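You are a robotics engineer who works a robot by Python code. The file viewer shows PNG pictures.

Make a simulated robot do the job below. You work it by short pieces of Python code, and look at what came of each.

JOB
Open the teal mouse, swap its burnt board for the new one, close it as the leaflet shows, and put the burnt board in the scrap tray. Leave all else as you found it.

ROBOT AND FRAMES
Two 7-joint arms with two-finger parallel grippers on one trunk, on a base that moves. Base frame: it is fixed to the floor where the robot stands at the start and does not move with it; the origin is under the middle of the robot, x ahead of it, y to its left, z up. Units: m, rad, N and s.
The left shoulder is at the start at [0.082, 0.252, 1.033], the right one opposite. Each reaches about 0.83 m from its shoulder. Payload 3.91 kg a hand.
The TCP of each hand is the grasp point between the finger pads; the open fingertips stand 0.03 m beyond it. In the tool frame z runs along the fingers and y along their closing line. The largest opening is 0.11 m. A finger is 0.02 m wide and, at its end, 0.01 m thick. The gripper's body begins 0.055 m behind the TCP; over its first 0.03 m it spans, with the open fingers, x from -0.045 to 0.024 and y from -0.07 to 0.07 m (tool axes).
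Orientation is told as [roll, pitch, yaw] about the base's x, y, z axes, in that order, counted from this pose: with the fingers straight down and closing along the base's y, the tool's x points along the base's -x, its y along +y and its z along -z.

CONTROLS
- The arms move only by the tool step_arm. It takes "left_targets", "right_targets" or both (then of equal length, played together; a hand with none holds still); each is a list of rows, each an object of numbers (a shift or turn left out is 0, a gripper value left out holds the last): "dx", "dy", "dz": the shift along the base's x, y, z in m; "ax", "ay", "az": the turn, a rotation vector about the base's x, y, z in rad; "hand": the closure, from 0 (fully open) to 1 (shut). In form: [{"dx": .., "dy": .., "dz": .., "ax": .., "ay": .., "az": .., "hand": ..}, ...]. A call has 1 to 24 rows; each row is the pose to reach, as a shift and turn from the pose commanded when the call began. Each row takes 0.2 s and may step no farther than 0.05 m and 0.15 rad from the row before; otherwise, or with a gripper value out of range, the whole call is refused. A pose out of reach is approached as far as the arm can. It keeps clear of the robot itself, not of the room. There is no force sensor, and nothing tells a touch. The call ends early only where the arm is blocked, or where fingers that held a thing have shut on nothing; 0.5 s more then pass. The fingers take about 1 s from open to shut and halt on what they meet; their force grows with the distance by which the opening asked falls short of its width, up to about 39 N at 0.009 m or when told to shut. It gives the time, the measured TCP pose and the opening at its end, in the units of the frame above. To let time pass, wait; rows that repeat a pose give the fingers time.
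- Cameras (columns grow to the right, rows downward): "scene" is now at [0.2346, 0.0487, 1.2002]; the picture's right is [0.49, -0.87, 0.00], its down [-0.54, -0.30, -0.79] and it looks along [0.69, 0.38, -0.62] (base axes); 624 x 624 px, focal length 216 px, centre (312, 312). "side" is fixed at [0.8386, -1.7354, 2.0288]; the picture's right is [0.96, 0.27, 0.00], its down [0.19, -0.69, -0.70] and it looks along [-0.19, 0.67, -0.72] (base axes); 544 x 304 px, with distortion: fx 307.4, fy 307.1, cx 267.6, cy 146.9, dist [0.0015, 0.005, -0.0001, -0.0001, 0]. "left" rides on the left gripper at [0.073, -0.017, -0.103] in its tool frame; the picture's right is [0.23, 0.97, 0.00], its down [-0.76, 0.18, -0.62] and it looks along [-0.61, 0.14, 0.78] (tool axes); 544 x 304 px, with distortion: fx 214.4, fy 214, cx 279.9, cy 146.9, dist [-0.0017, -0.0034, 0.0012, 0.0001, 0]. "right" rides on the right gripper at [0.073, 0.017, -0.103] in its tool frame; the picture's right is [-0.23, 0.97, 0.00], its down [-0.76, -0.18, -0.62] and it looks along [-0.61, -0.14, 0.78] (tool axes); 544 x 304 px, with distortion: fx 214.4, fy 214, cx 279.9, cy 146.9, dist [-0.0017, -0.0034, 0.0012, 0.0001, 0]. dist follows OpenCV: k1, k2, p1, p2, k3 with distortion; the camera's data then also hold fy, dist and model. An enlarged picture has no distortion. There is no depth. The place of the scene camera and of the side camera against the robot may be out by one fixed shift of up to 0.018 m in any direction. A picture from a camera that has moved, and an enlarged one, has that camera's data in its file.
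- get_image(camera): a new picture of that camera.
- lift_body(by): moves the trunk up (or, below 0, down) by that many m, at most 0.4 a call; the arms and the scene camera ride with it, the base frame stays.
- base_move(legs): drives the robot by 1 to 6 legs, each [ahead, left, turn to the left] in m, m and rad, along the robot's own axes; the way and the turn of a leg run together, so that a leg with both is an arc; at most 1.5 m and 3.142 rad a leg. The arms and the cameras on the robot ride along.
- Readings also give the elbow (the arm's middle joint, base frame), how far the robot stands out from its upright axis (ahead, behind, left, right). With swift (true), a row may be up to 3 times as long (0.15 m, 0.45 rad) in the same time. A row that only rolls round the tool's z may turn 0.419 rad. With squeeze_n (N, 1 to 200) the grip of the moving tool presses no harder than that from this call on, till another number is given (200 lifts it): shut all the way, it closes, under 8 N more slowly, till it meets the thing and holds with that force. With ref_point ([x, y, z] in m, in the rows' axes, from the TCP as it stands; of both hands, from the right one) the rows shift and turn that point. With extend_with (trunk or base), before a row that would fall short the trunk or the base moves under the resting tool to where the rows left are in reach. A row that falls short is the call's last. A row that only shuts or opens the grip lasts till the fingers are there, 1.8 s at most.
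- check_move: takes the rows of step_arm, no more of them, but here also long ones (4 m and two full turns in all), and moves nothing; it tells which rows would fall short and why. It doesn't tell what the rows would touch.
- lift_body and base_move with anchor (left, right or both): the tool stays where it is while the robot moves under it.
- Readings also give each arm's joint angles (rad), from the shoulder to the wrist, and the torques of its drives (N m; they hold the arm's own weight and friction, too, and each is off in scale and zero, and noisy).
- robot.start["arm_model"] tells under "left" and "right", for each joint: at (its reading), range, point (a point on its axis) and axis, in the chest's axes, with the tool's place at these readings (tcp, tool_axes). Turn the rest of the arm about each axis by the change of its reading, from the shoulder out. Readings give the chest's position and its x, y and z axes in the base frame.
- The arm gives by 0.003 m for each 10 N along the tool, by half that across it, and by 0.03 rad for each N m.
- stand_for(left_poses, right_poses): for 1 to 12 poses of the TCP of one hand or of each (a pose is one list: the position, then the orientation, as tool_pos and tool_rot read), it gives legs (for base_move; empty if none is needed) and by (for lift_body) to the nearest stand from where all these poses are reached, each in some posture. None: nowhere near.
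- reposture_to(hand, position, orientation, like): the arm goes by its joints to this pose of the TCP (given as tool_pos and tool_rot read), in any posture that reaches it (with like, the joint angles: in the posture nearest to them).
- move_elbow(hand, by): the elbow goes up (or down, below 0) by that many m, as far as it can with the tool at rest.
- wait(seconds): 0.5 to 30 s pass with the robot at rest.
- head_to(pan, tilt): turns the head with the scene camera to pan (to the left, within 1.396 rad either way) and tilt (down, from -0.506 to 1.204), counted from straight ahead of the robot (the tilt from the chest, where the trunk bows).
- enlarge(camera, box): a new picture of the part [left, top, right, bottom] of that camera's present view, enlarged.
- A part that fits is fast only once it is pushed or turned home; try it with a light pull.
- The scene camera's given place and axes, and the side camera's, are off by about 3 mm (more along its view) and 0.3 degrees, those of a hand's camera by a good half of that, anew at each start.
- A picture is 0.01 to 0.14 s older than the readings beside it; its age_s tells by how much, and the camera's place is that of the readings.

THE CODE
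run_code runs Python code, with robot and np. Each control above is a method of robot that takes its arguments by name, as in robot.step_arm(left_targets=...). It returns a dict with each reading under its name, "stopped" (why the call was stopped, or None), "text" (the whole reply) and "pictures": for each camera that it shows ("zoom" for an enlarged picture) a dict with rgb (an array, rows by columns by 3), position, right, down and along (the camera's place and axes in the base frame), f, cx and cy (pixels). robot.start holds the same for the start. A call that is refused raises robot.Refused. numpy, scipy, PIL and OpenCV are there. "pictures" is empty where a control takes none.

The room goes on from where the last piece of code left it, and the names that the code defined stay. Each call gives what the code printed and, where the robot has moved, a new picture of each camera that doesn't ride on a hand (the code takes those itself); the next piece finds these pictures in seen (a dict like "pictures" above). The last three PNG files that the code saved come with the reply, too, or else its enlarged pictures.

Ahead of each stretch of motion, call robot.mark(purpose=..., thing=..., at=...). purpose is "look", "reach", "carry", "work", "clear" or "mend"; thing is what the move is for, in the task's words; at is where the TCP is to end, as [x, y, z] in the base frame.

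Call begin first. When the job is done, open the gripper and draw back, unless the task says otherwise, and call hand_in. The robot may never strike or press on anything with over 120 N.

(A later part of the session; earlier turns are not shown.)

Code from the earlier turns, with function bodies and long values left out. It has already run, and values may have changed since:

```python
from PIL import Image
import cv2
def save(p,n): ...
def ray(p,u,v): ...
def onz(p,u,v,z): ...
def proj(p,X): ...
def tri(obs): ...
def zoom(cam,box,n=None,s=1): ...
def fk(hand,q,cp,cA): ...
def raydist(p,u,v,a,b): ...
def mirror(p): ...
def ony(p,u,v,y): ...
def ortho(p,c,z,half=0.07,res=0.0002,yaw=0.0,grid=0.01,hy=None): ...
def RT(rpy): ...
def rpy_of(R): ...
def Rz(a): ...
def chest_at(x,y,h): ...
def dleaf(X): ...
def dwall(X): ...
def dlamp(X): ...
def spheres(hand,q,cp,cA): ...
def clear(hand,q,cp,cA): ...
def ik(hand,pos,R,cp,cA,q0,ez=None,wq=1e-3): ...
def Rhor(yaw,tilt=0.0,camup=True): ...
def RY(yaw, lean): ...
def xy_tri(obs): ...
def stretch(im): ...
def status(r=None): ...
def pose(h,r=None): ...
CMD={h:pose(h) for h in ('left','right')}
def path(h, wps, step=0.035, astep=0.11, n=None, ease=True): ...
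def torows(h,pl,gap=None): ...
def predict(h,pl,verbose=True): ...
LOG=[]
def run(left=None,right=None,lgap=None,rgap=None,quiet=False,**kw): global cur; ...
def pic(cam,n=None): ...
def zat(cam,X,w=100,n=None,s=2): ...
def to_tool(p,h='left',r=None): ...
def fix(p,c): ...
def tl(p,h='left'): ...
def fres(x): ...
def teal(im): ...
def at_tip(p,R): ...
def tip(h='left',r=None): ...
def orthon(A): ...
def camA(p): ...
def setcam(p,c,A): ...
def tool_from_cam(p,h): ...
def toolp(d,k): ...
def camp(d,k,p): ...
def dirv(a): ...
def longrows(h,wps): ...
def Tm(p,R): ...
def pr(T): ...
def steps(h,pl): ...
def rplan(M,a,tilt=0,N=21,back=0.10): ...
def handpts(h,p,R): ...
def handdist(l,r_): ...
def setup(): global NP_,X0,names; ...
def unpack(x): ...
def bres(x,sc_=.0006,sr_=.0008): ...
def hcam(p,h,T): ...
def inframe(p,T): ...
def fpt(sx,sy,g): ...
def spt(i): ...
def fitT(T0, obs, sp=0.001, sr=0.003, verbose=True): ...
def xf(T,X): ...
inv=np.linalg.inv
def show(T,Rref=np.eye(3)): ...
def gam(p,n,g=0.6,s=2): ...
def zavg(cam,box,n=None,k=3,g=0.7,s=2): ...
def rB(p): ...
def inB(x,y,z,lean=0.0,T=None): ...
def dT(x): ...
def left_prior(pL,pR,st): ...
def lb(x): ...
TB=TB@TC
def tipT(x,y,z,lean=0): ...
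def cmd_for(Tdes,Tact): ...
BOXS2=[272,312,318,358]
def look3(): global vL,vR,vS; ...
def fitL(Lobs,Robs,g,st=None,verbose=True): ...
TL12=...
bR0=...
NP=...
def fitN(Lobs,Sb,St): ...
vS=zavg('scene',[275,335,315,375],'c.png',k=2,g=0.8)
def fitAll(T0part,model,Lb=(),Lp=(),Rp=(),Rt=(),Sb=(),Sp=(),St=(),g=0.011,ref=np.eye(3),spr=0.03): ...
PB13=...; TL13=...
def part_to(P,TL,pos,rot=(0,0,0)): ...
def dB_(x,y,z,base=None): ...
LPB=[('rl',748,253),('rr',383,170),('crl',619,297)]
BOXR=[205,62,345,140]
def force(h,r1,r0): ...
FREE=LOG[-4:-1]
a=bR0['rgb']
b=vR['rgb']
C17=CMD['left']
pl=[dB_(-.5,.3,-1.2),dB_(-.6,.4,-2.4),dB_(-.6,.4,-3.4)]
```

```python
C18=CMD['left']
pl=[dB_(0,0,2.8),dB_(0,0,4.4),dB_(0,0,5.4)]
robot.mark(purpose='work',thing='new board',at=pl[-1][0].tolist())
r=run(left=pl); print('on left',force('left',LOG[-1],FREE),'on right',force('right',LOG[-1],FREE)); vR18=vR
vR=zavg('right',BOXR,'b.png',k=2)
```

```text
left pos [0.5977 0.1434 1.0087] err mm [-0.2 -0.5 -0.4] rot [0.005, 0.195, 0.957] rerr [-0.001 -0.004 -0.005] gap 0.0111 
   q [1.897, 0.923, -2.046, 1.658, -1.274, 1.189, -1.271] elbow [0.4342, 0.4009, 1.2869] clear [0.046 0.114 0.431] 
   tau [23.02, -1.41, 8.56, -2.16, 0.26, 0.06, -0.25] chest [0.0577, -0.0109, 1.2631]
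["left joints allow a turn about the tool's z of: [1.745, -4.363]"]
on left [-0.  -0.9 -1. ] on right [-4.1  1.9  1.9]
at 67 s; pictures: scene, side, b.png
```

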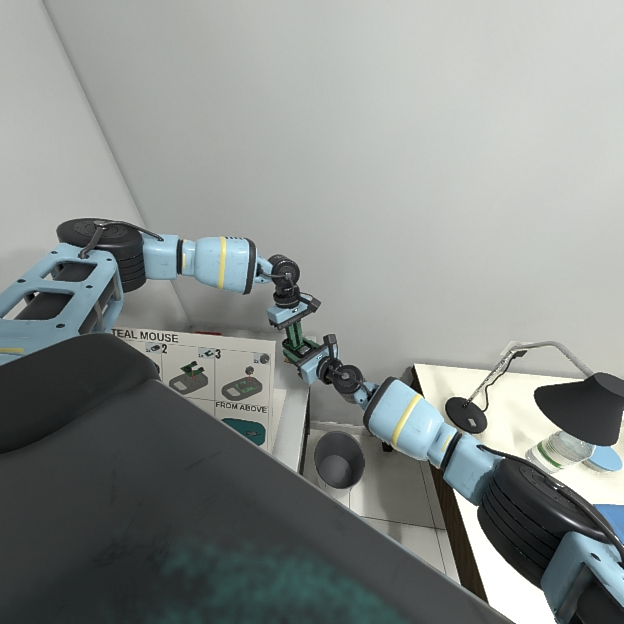

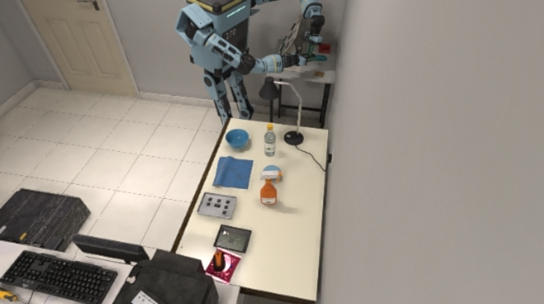

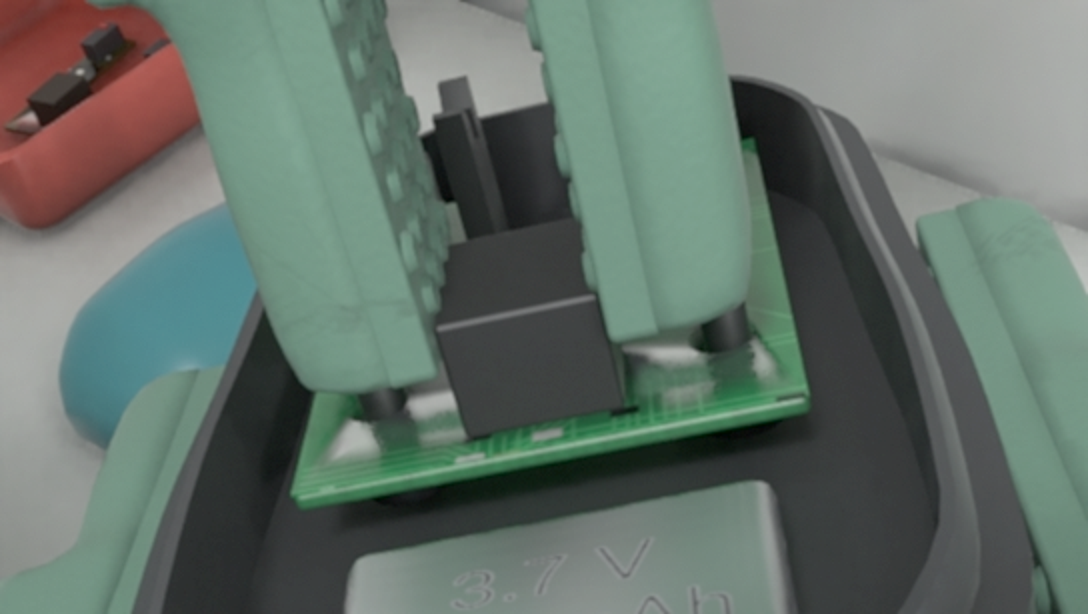

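```python
vS18=vS; look3()
for l in LOG[-7:]: print(l['left_joint torques'],l['right_joint torques'],l['right_tool_pos'])
```

```text
[21.86, -2.31, 8.74, -2.32, 0.15, -0.16, -0.25] [14.13, -8.64, 6.19, 8.62, -0.09, -0.41, 0.09] [0.5855, 0.1259, 0.9623]
[21.88, -2.11, 8.97, -2.44, 0.24, -0.04, -0.24] [14.28, -7.69, 5.93, 8.42, -0.16, -0.32, 0.09] [0.5854, 0.1258, 0.9622]
[22.83, -2.59, 8.55, -1.98, 0.12, -0.16, -0.15] [14.61, -7.88, 6.09, 8.63, -0.02, -0.33, 0.06] [0.5855, 0.1258, 0.962]
[22.77, -2.62, 8.76, -2.07, 0.17, -0.12, -0.22] [14.64, -8.5, 5.64, 8.9, -0.03, -0.35, 0.12] [0.5855, 0.1259, 0.9621]
[21.33, -1.6, 7.81, -2.24, -0.18, -0.13, -0.17] [15.64, -8.16, 6.08, 9.21, -0.05, -0.4, 0.13] [0.5857, 0.1263, 0.9618]
[18.36, -2.4, 6.52, -1.69, 0.11, 0.04, -0.25] [16.71, -10.57, 8.17, 10.04, -0.07, -1.06, 0.08] [0.5868, 0.1266, 0.9609]
[23.02, -1.41, 8.56, -2.16, 0.26, 0.06, -0.25] [13.81, -7.48, 6.16, 7.1, -0.1, -0.44, 0.06] [0.5867, 0.1283, 0.9622]
at 67 s; pictures: a.png, b.png, c.png
```

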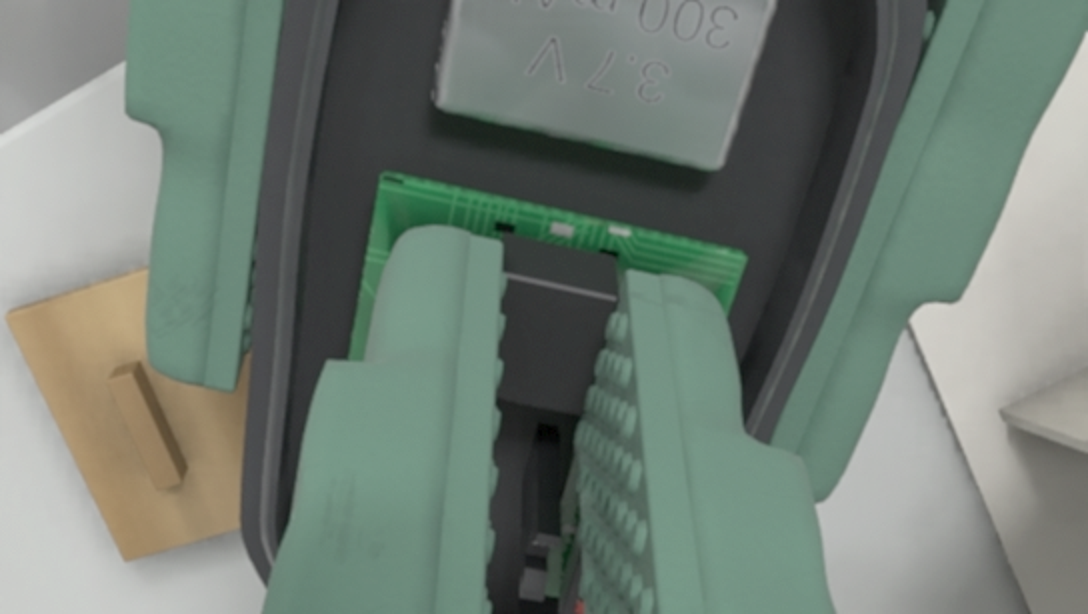

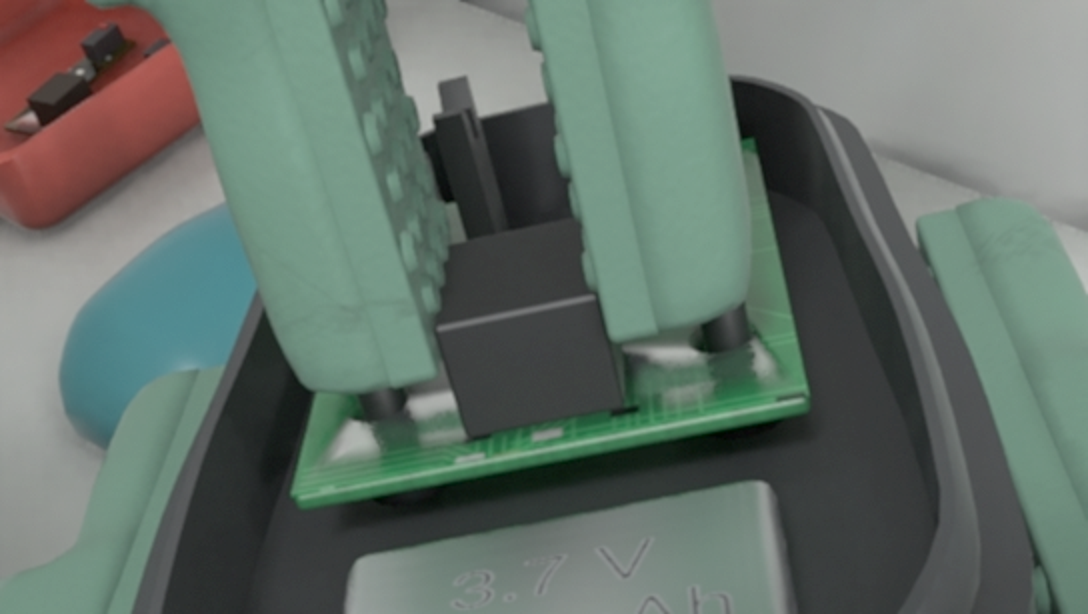

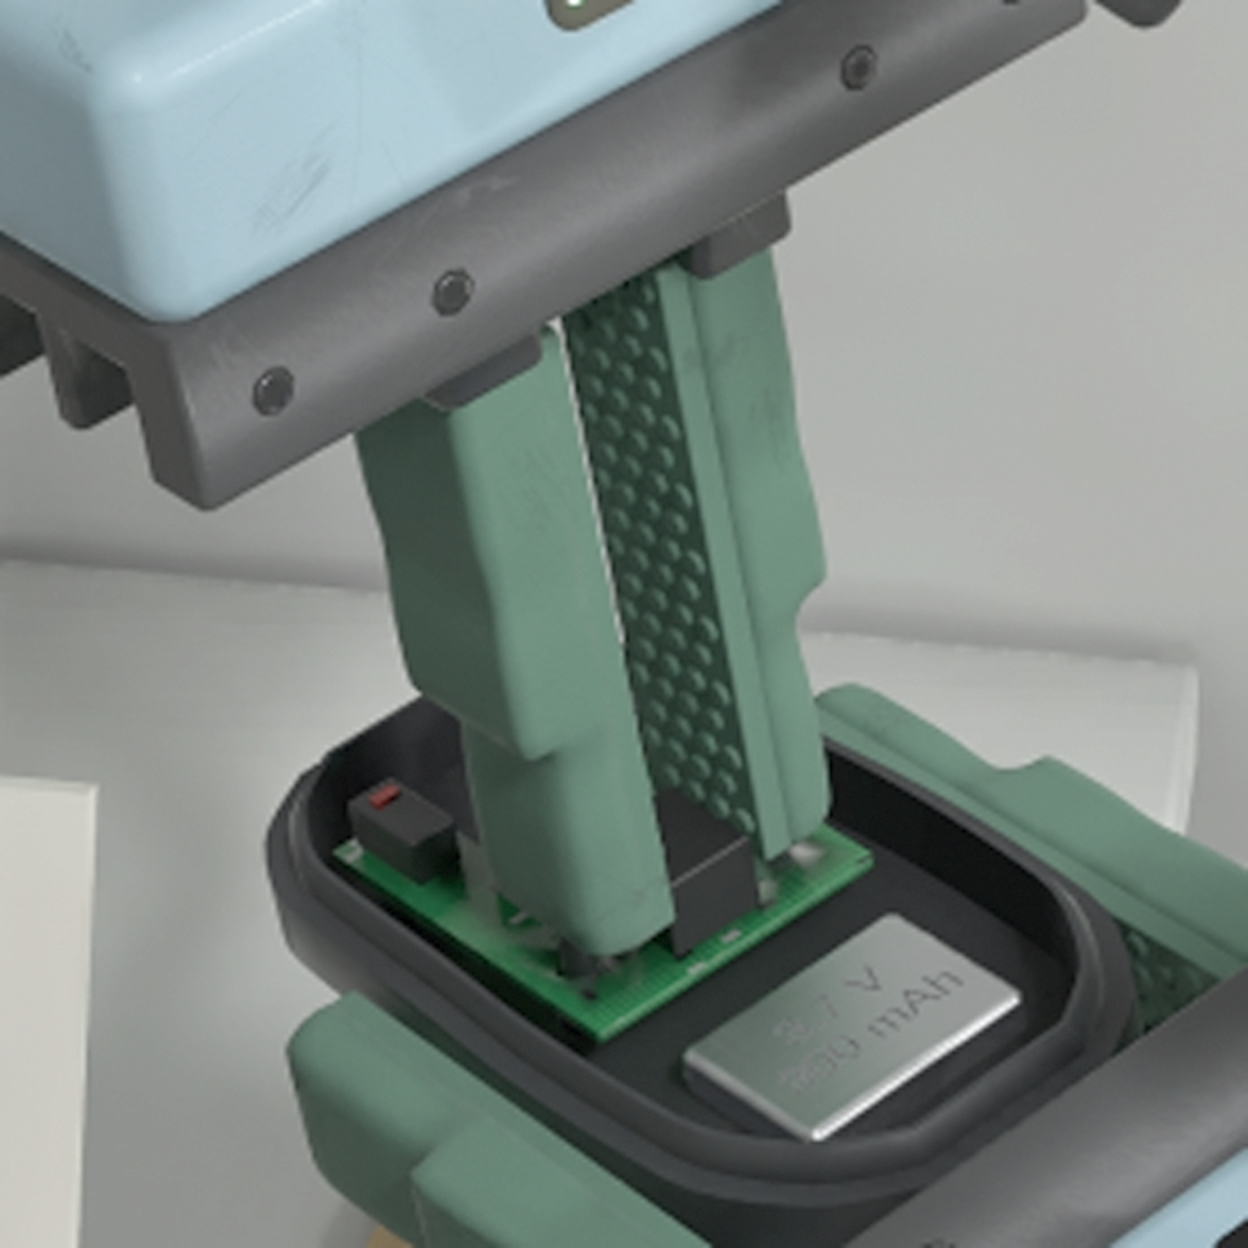

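```python
pl=[dB_(.2,-.4,1.2)]
robot.mark(purpose='work',thing='new board',at=pl[-1][0].tolist())
r=run(left=pl); print('on left',force('left',LOG[-1],FREE),'on right',force('right',LOG[-1],FREE)); look3()
```

```text
left pos [0.5989 0.1456 1.0091] err mm [ 0.4  1.6 -1.1] rot [0.007, 0.197, 0.958] rerr [-0.001 -0.001 -0.005] gap 0.0111 
   q [1.899, 0.923, -2.044, 1.655, -1.271, 1.192, -1.272] elbow [0.4342, 0.4009, 1.2869] clear [0.047 0.113 0.431] 
   tau [23.35, -2.45, 8.5, -2.31, 0.13, -0.03, -0.22] chest [0.0577, -0.0109, 1.2631]
["left joints allow a turn about the tool's z of: [1.745, -4.363]"]
on left [-0.4 -0.3 -0.6] on right [-2.7  0.5  0.6]
at 67 s; pictures: scene, side, a.png, b.png, c.png
```

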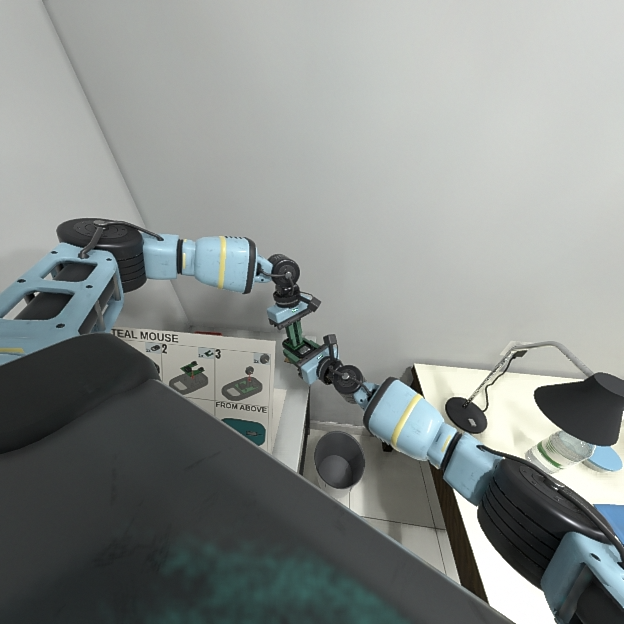

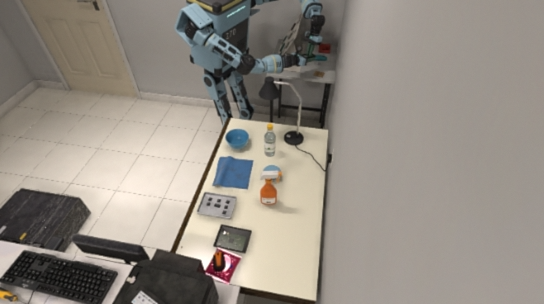

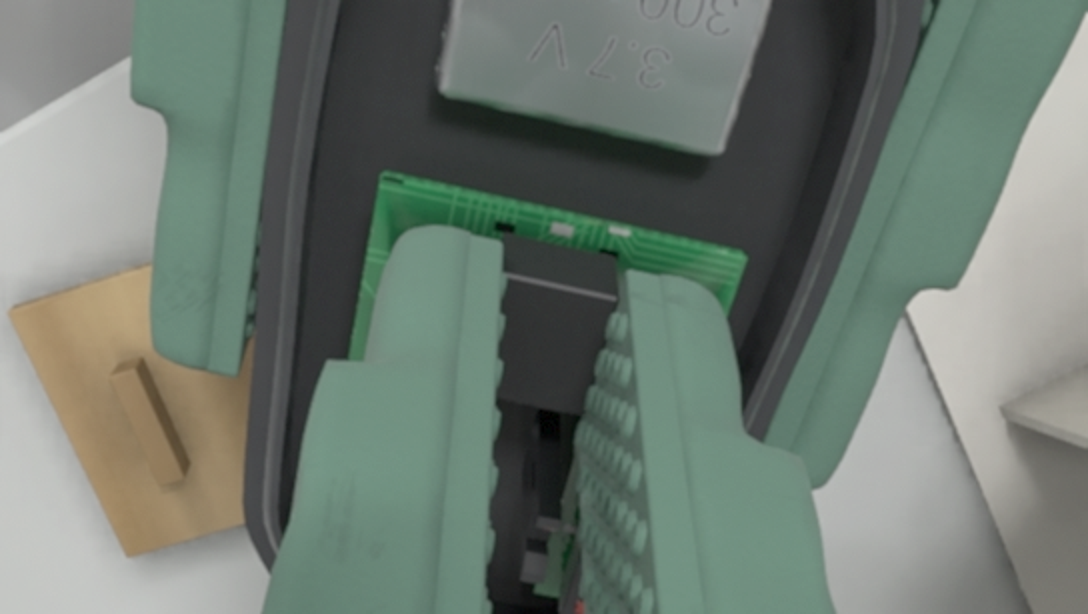

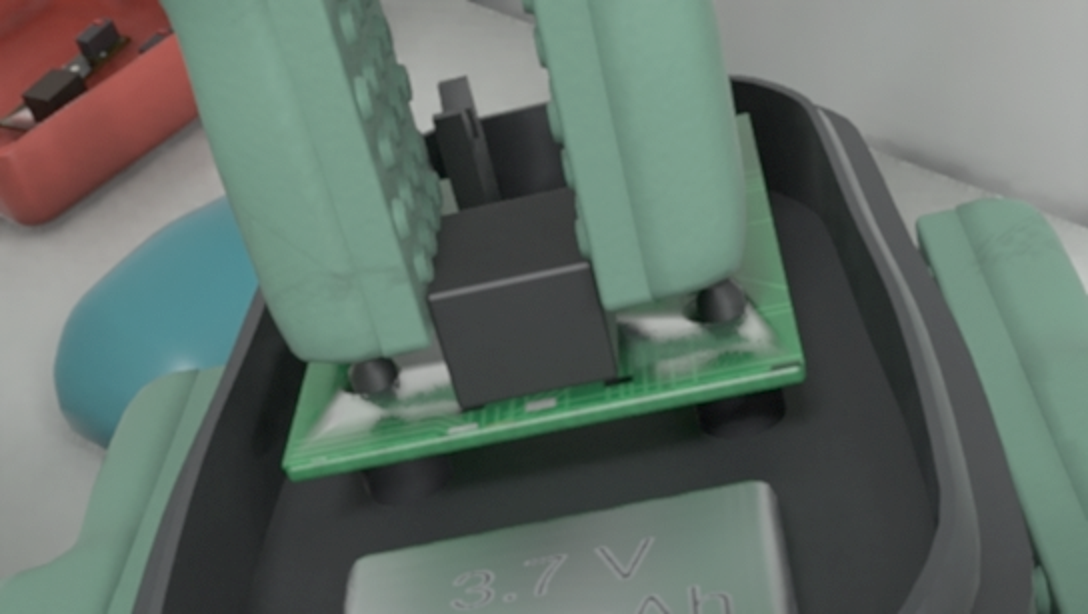

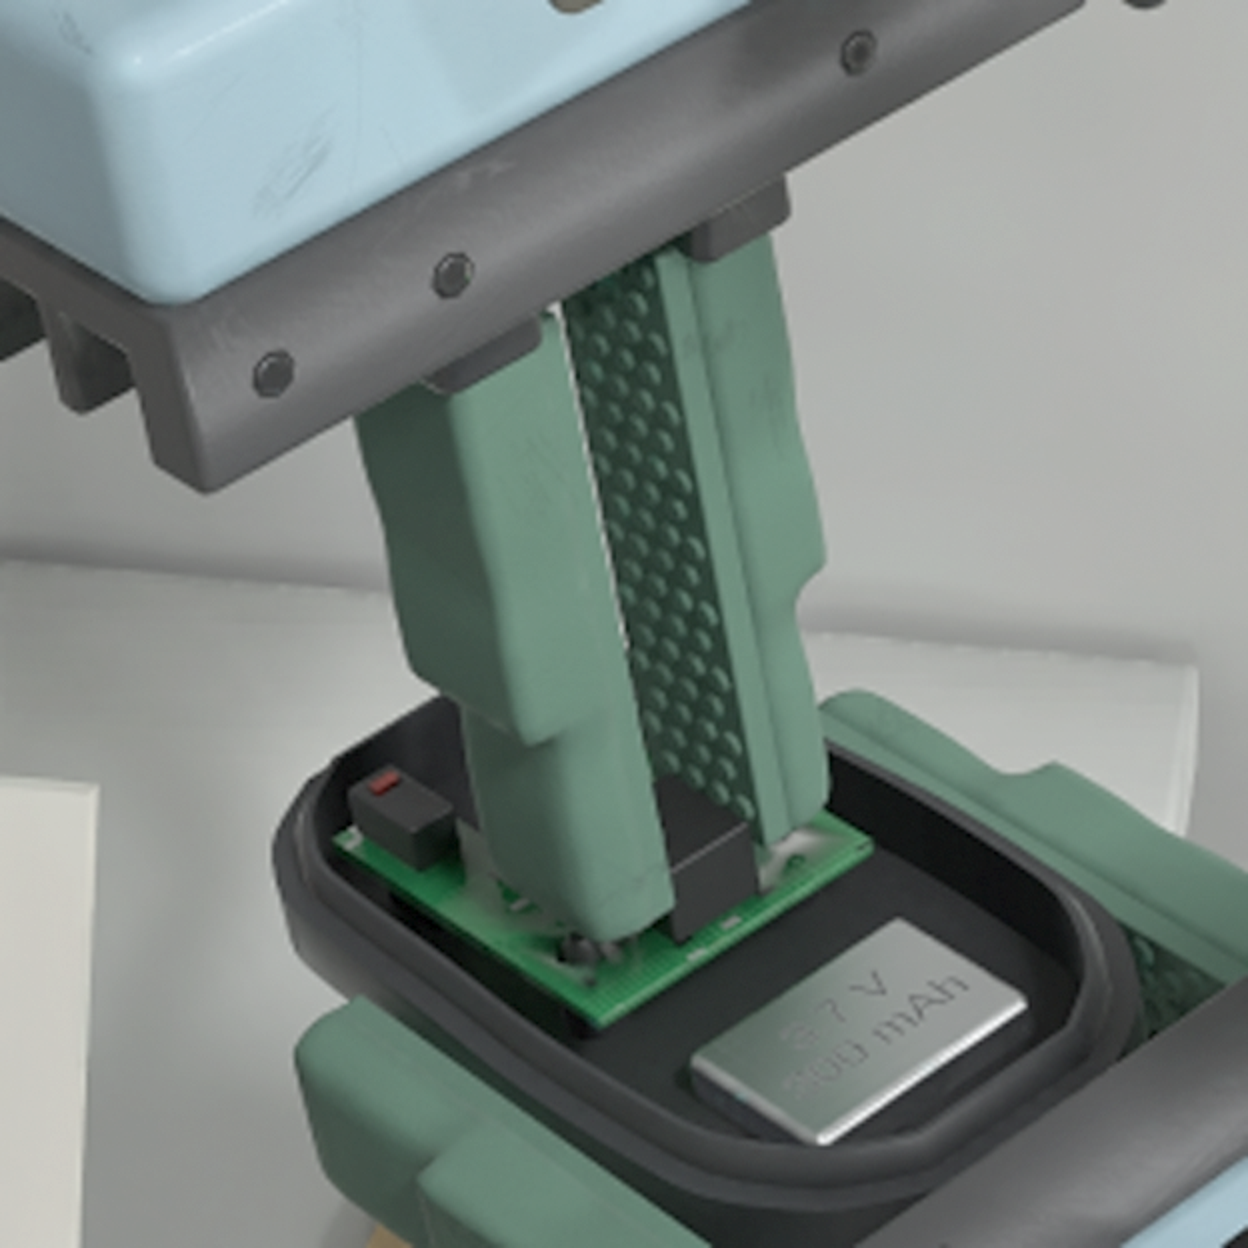

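```python
pl=[dB_(-.3,-.3,6,C17),dB_(-.3,-.4,9,C17)]
robot.mark(purpose='work',thing='new board',at=pl[-1][0].tolist())
r=run(left=pl); FREE2=[LOG[-1]]; look3()
```

```text
left pos [0.601  0.1459 1.0156] err mm [ 1.4  1.1 -0.3] rot [0.004, 0.195, 0.958] rerr [-0.001 -0.005 -0.004] gap 0.0111 
   q [1.934, 0.92, -2.073, 1.655, -1.251, 1.189, -1.281] elbow [0.4323, 0.4025, 1.2946] clear [0.048 0.111 0.433] 
   tau [23.11, -2.97, 8.43, -2.09, 0.22, -0.06, -0.2] chest [0.0579, -0.0109, 1.2629]
["left joints allow a turn about the tool's z of: [1.745, -4.363]"]
at 68 s; pictures: scene, side, a.png, b.png, c.png
```

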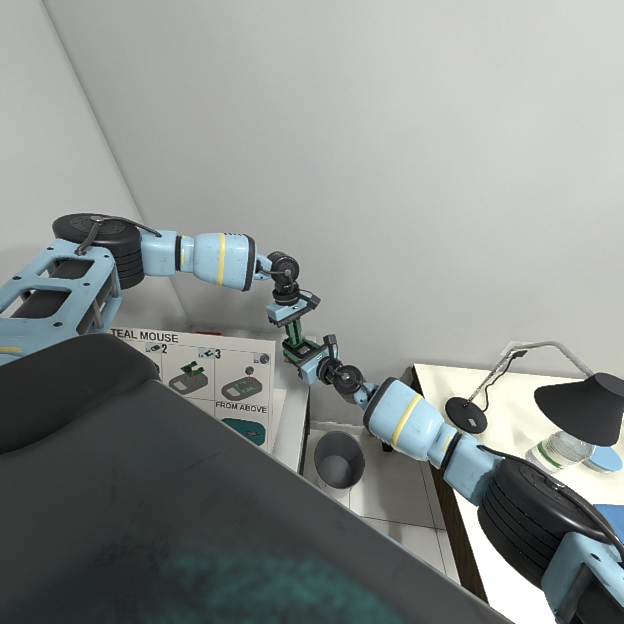

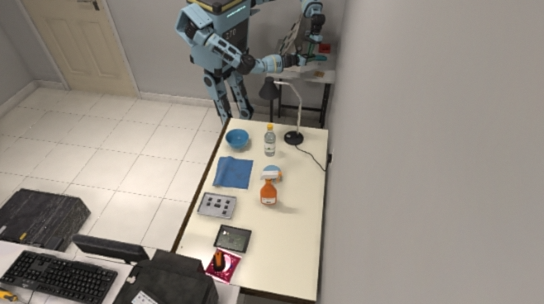

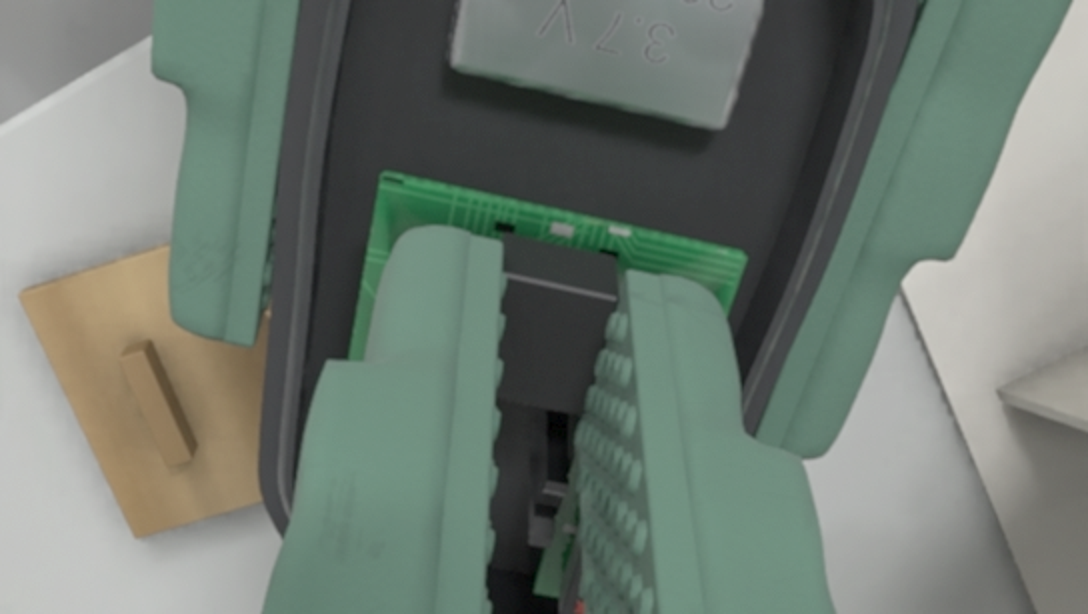

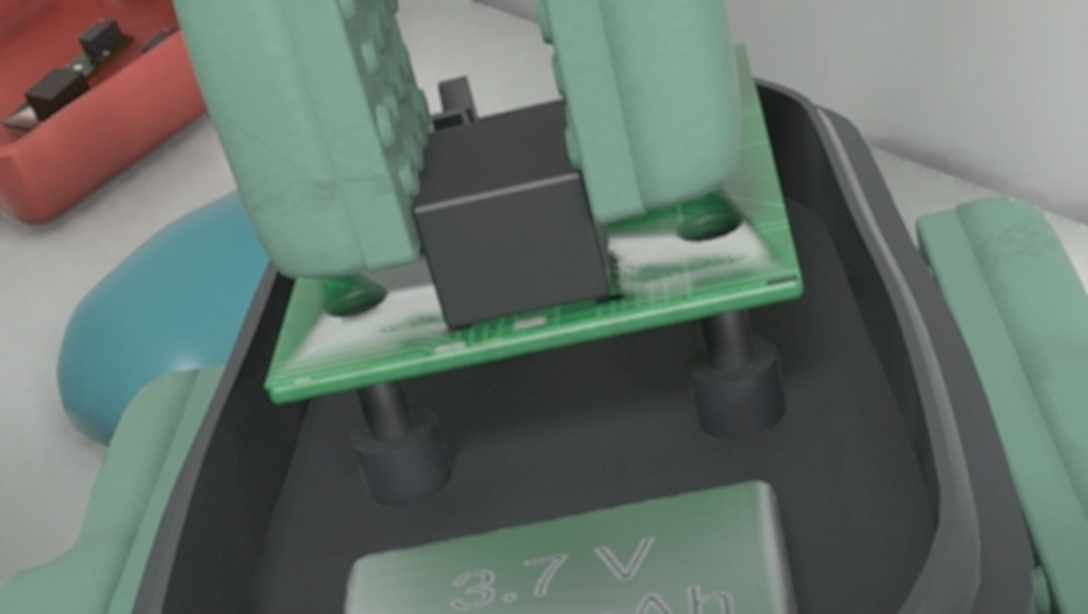

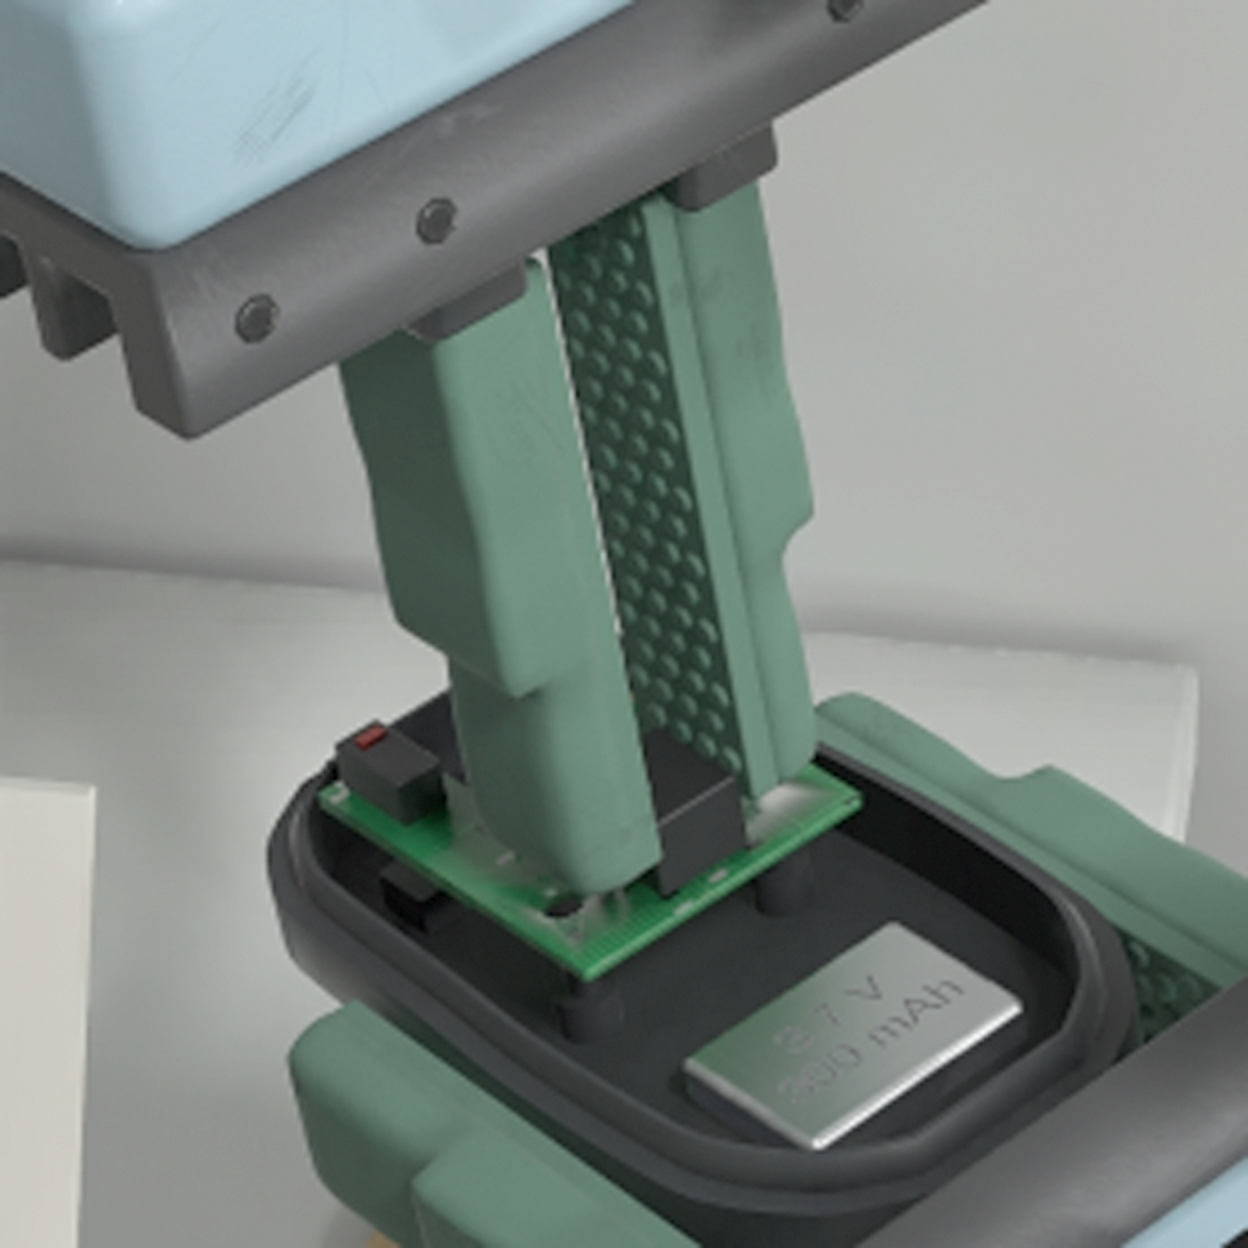

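```python
TL19,PB19=fitAll(inv(TL13)@PB13,NP,Lb=[('bat fl',725,130),('bat fr',451,69),('rf R',252,347),('fork Lf',539,546)],Lp=LPB,
 Rp=[('rl',264,388),('rr',801,281),('crl',412,209),('fr',744,44),('crlb',449,330),('crrb',609,296)],Rt=[((1,1),417,258),((1,-1),595,224)],
 Sb=[('bat rl',815,1147),('bat rr',1019,1008),('rf L',355,1001)],Sp=[('rl',587,970),('rr',862,793),('redL',371,737),('fl',319,797),('crr',732,776)],St=[(2,256,317),(1,436,220),((1,-1),754,799),((1,1),661,860)],spr=0.005)
dx,dy,dz=np.array([3.05,0.2,8.45])-PB19[:3,3]*1000; print(dx,dy,dz)
C19=dB_(dx,dy,dz)
pl=[dB_(0,0,z,C19) for z in (7,5.2,3,0.8,-1.2,-3,-4.5)]
robot.mark(purpose='work',thing='new board',at=pl[-1][0].tolist())
r=run(left=pl); FREE=FREE+FREE2; print('on left',force('left',LOG[-1],FREE),'on right',force('right',LOG[-1],FREE))
vR=zavg('right',BOXR,'b.png',k=2); vS=zavg('scene',BOXS2,'c.png',k=2,s=2)
```

```text
[-0.4 -1.2 -0.6  0.6 -0.4 -0.4  0.7 -0.5 -0.8 -0.1  0.   0.1 -1.2 -0.8
 -0.2  1.  -0.3  1.6  0.5 -0.5  1.2 -0.2 -1.  -1.9 -0.3  0.5 -1.1  1.3
 -0.7  0.3  0.   0.6 -0.9  1.3  0.1  1.4  0.4 -0.8  1.6 -1.   3.  -0.6
 -1.4  1.4  2.7 -1.8 -0.2  0.5 -0.2  0.1 -0.3  0.2 -1.2 -0.5  0.4 -0.8
  0.  -0.9  0.2 -1.  -0.5 -0.5 -0.6 -0.   0.1 -0.1  0.1  0.1  0.5]
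tip pos mm [ 4.48 -0.23 23.76] rot mrad [ 0.7 -4.5  0.3]
part pos mm [ 3.37 -0.2  17.52] rot mrad [-0.1  4.  -1.3]
-0.32287871991273764 0.4027873918351559 -9.071610693734414
left pos [0.5975 0.1417 1.0049] err mm [ 0.1 -0.9  2.2] rot [0.004, 0.2, 0.958] rerr [-0.006 -0.002 -0.004] gap 0.0111 
   q [1.911, 0.915, -2.073, 1.655, -1.262, 1.166, -1.276] elbow [0.4321, 0.3985, 1.2913] clear [0.046 0.113 0.43 ] 
   tau [18.4, -2.81, 6.72, -2.13, 0.08, -0.05, -0.24] chest [0.0579, -0.011, 1.2629]
["left joints allow a turn about the tool's z of: [1.745, -4.363]"]
on left [-0.7  0.1  7.2] on right [-2.5 -0.7 -6.9]
at 70 s; pictures: scene, side, b.png, c.png
```

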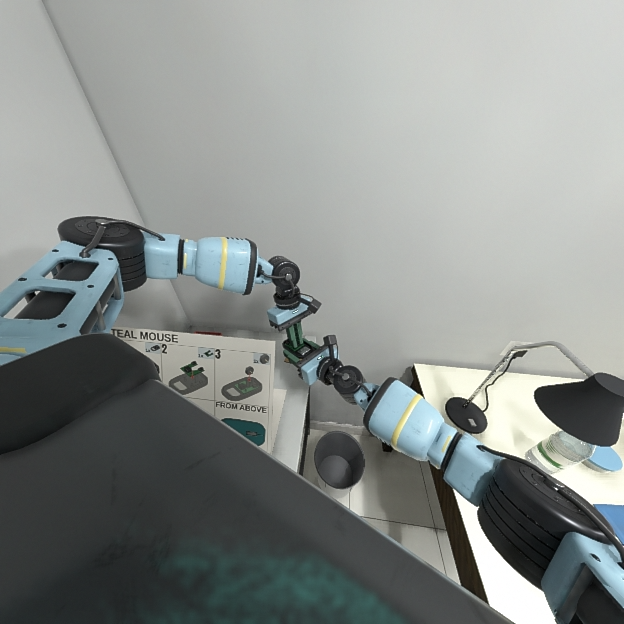

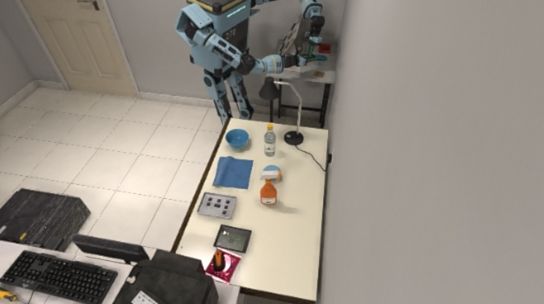

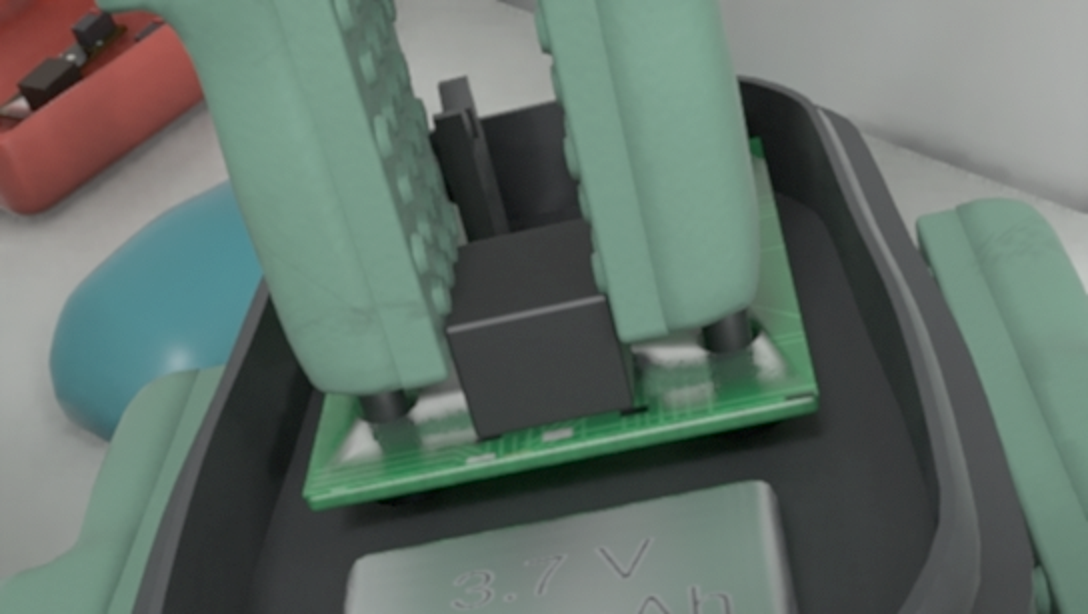

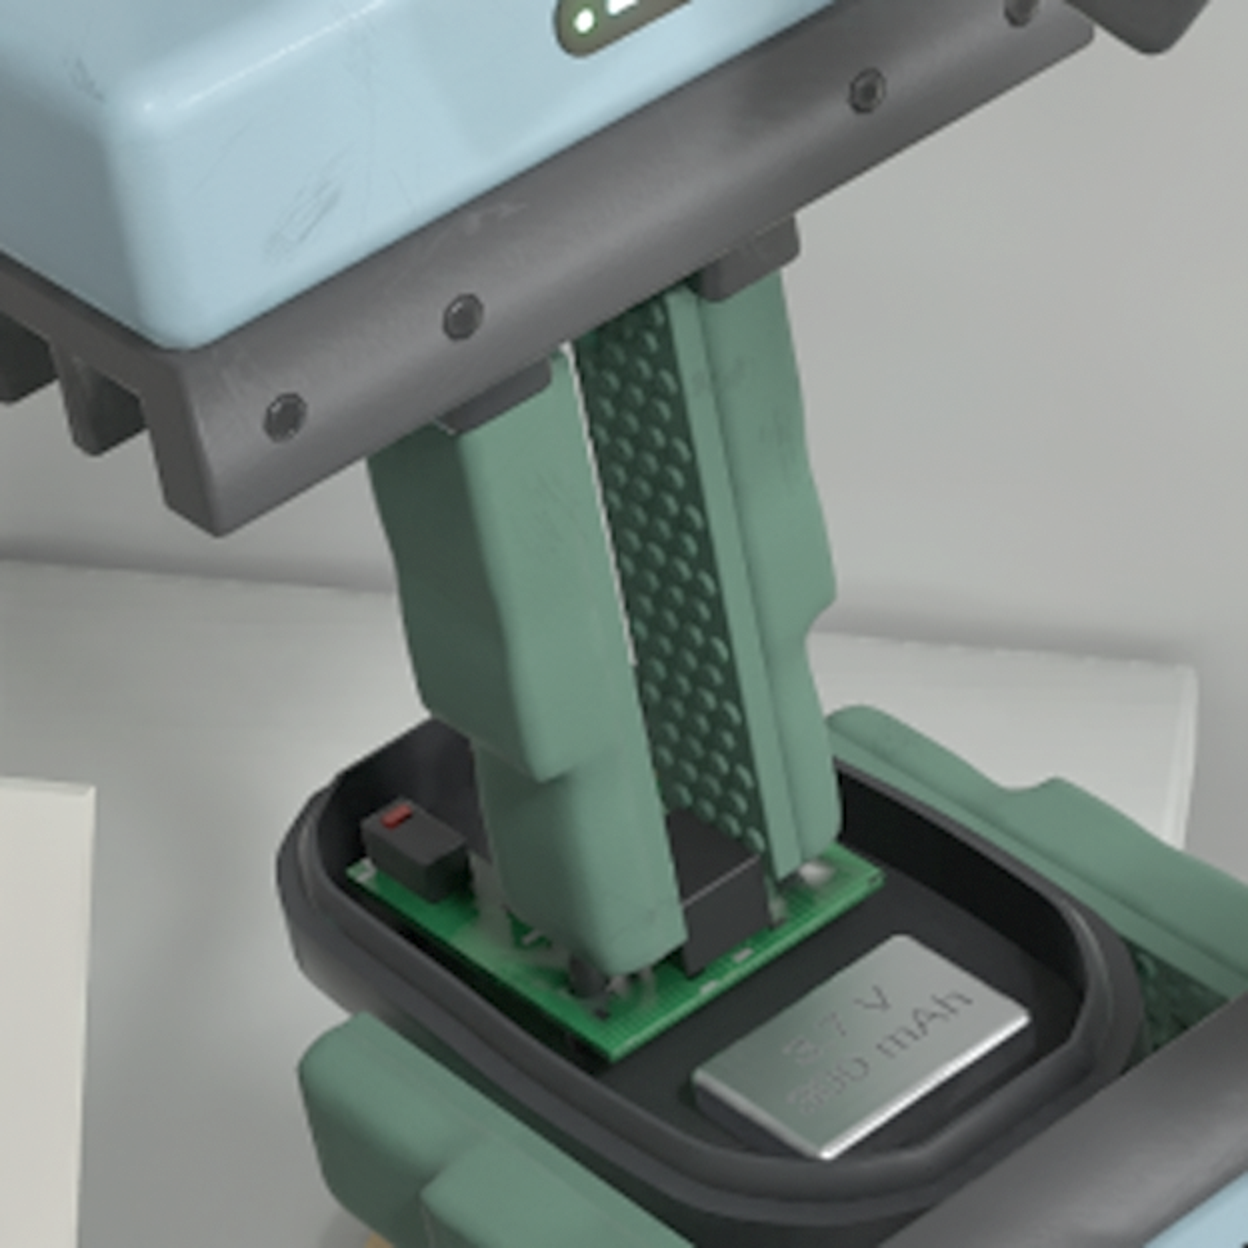

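```python
vRp=vR
pl=[dB_(0,-.1,-1.8,C19),dB_(0,-.4,0,C19),dB_(0,-.5,1.1,C19)]
robot.mark(purpose='work',thing='new board',at=pl[-1][0].tolist())
r=run(left=pl); print('on left',force('left',LOG[-1],FREE),'on right',force('right',LOG[-1],FREE))
vR=zavg('right',BOXR,'b.png',k=2); vS=zavg('scene',BOXS2,'c.png',k=2,s=2)
```

```text
left pos [0.5982 0.1417 1.0072] err mm [-0.3 -1.5 -0.9] rot [0.007, 0.195, 0.958] rerr [ 0.    -0.002 -0.005] gap 0.0111 
   q [1.915, 0.913, -2.072, 1.653, -1.26, 1.176, -1.274] elbow [0.4343, 0.3994, 1.2919] clear [0.047 0.112 0.43 ] 
   tau [21.97, -3.26, 8.65, -2.15, 0.24, -0.2, -0.15] chest [0.0579, -0.0109, 1.2629]
["left joints allow a turn about the tool's z of: [1.745, -4.363]"]
on left [0.4 0.4 1.1] on right [ 0.2 -0.8 -1. ]
at 71 s; pictures: scene, side, b.png, c.png
```

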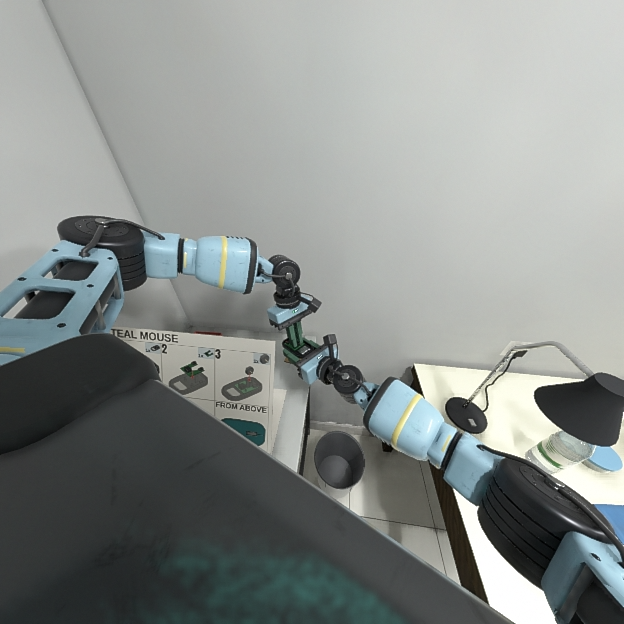

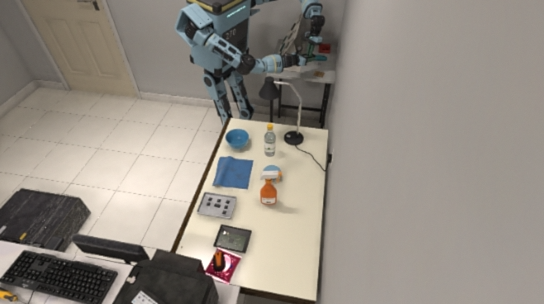

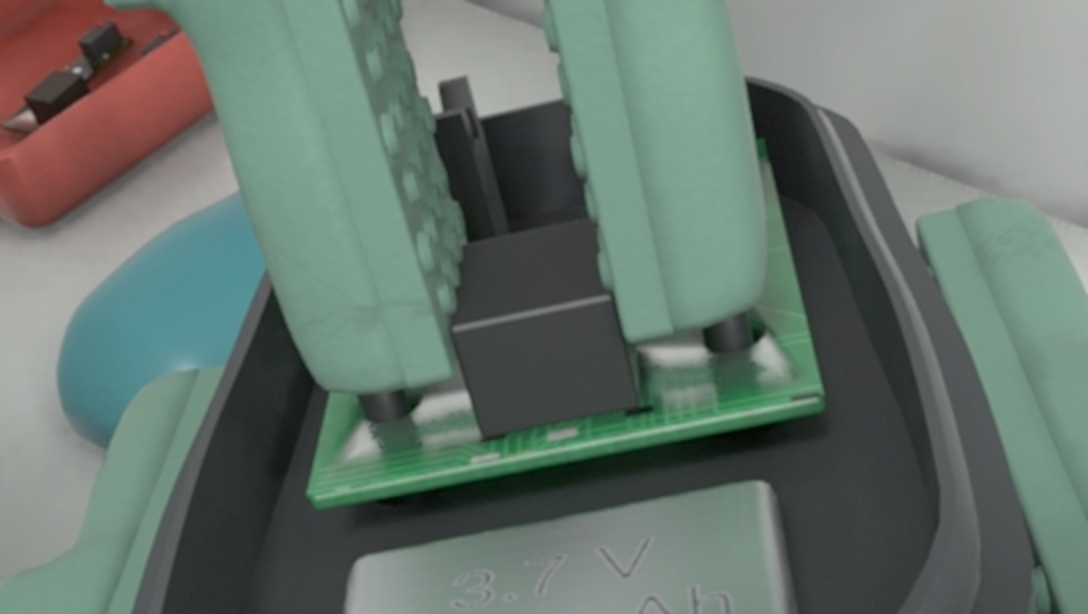

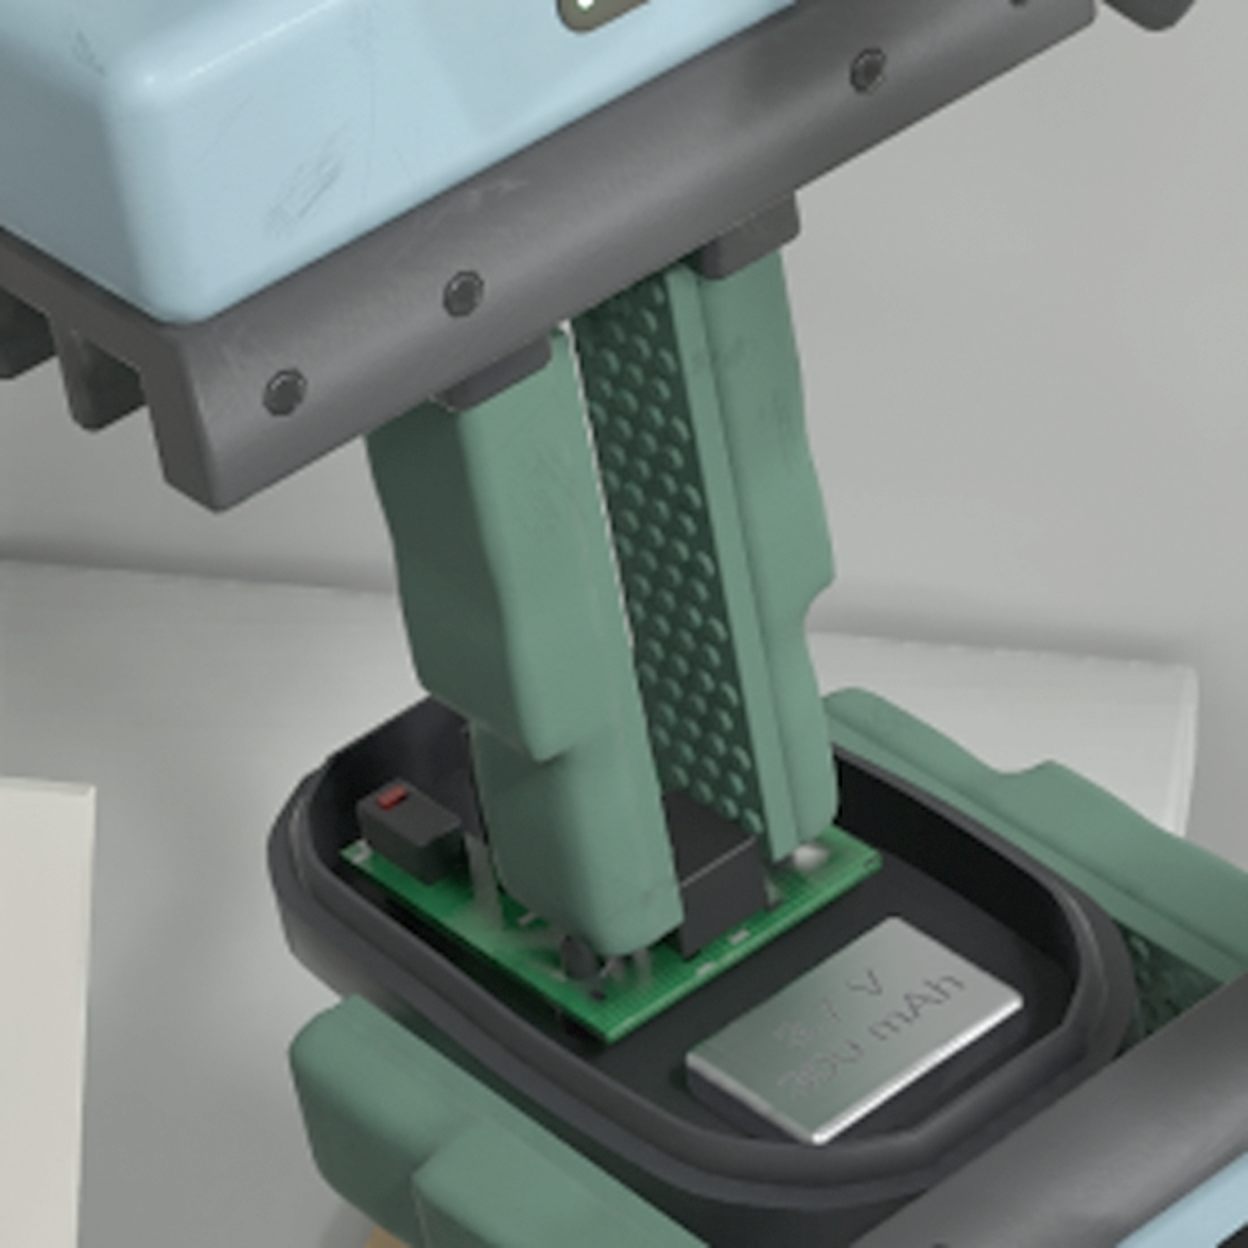

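```python
vRa,vSa=vR,vS
p0,R0_=CMD['left']
robot.mark(purpose='clear',thing='new board',at=p0.tolist())
r=run(left=[(p0,R0_)],lgap=0.019)
vR=zavg('right',BOXR,'b.png',k=2); vS=zavg('scene',BOXS2,'c.png',k=2,s=2)
def shift(a,b,box):
    l,t,r_,bt=[v//2 for v in box]; A=cv2.cvtColor(a['rgb'],cv2.COLOR_RGB2GRAY).astype(np.float32)[t:bt,l:r_]; B=cv2.cvtColor(b['rgb'],cv2.COLOR_RGB2GRAY).astype(np.float32)[t:bt,l:r_]
    M=np.eye(2,3,dtype=np.float32); cc,M=cv2.findTransformECC(A,B,M,cv2.MOTION_TRANSLATION,(3,100,1e-5),None,5); return (M[:,2]*2).round(1),round(cc,3)
print('right cam background',shift(vRa,vR,(0,0,130,240)))
print('scene: base',shift(vSa,vS,(680,960,1100,1200)),'left hand',shift(vSa,vS,(120,200,480,480)),'table',shift(vSa,vS,(1100,620,1240,760)))
```

```text
left pos [0.5982 0.1415 1.0071] err mm [-0.3 -1.7 -1. ] rot [0.007, 0.195, 0.958] rerr [ 0.    -0.002 -0.005] gap 0.019 
   q [1.915, 0.913, -2.072, 1.653, -1.26, 1.176, -1.274] elbow [0.4367, 0.3972, 1.2908] clear [0.047 0.112 0.429] 
   tau [22.42, -2.4, 8.61, -2.22, 0.15, -0.11, -0.22] chest [0.0579, -0.011, 1.2629]
["left joints allow a turn about the tool's z of: [1.745, -4.363]"]
right cam background (array([-0.4,  0.8], dtype=float32), 0.88)
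scene: base (array([-2. ,  1.5], dtype=float32), 0.993) left hand (array([1.1, 0.9], dtype=float32), 0.944) table (array([-0.2,  0.1], dtype=float32), 0.991)
at 71 s; pictures: scene, side, b.png, c.png
```

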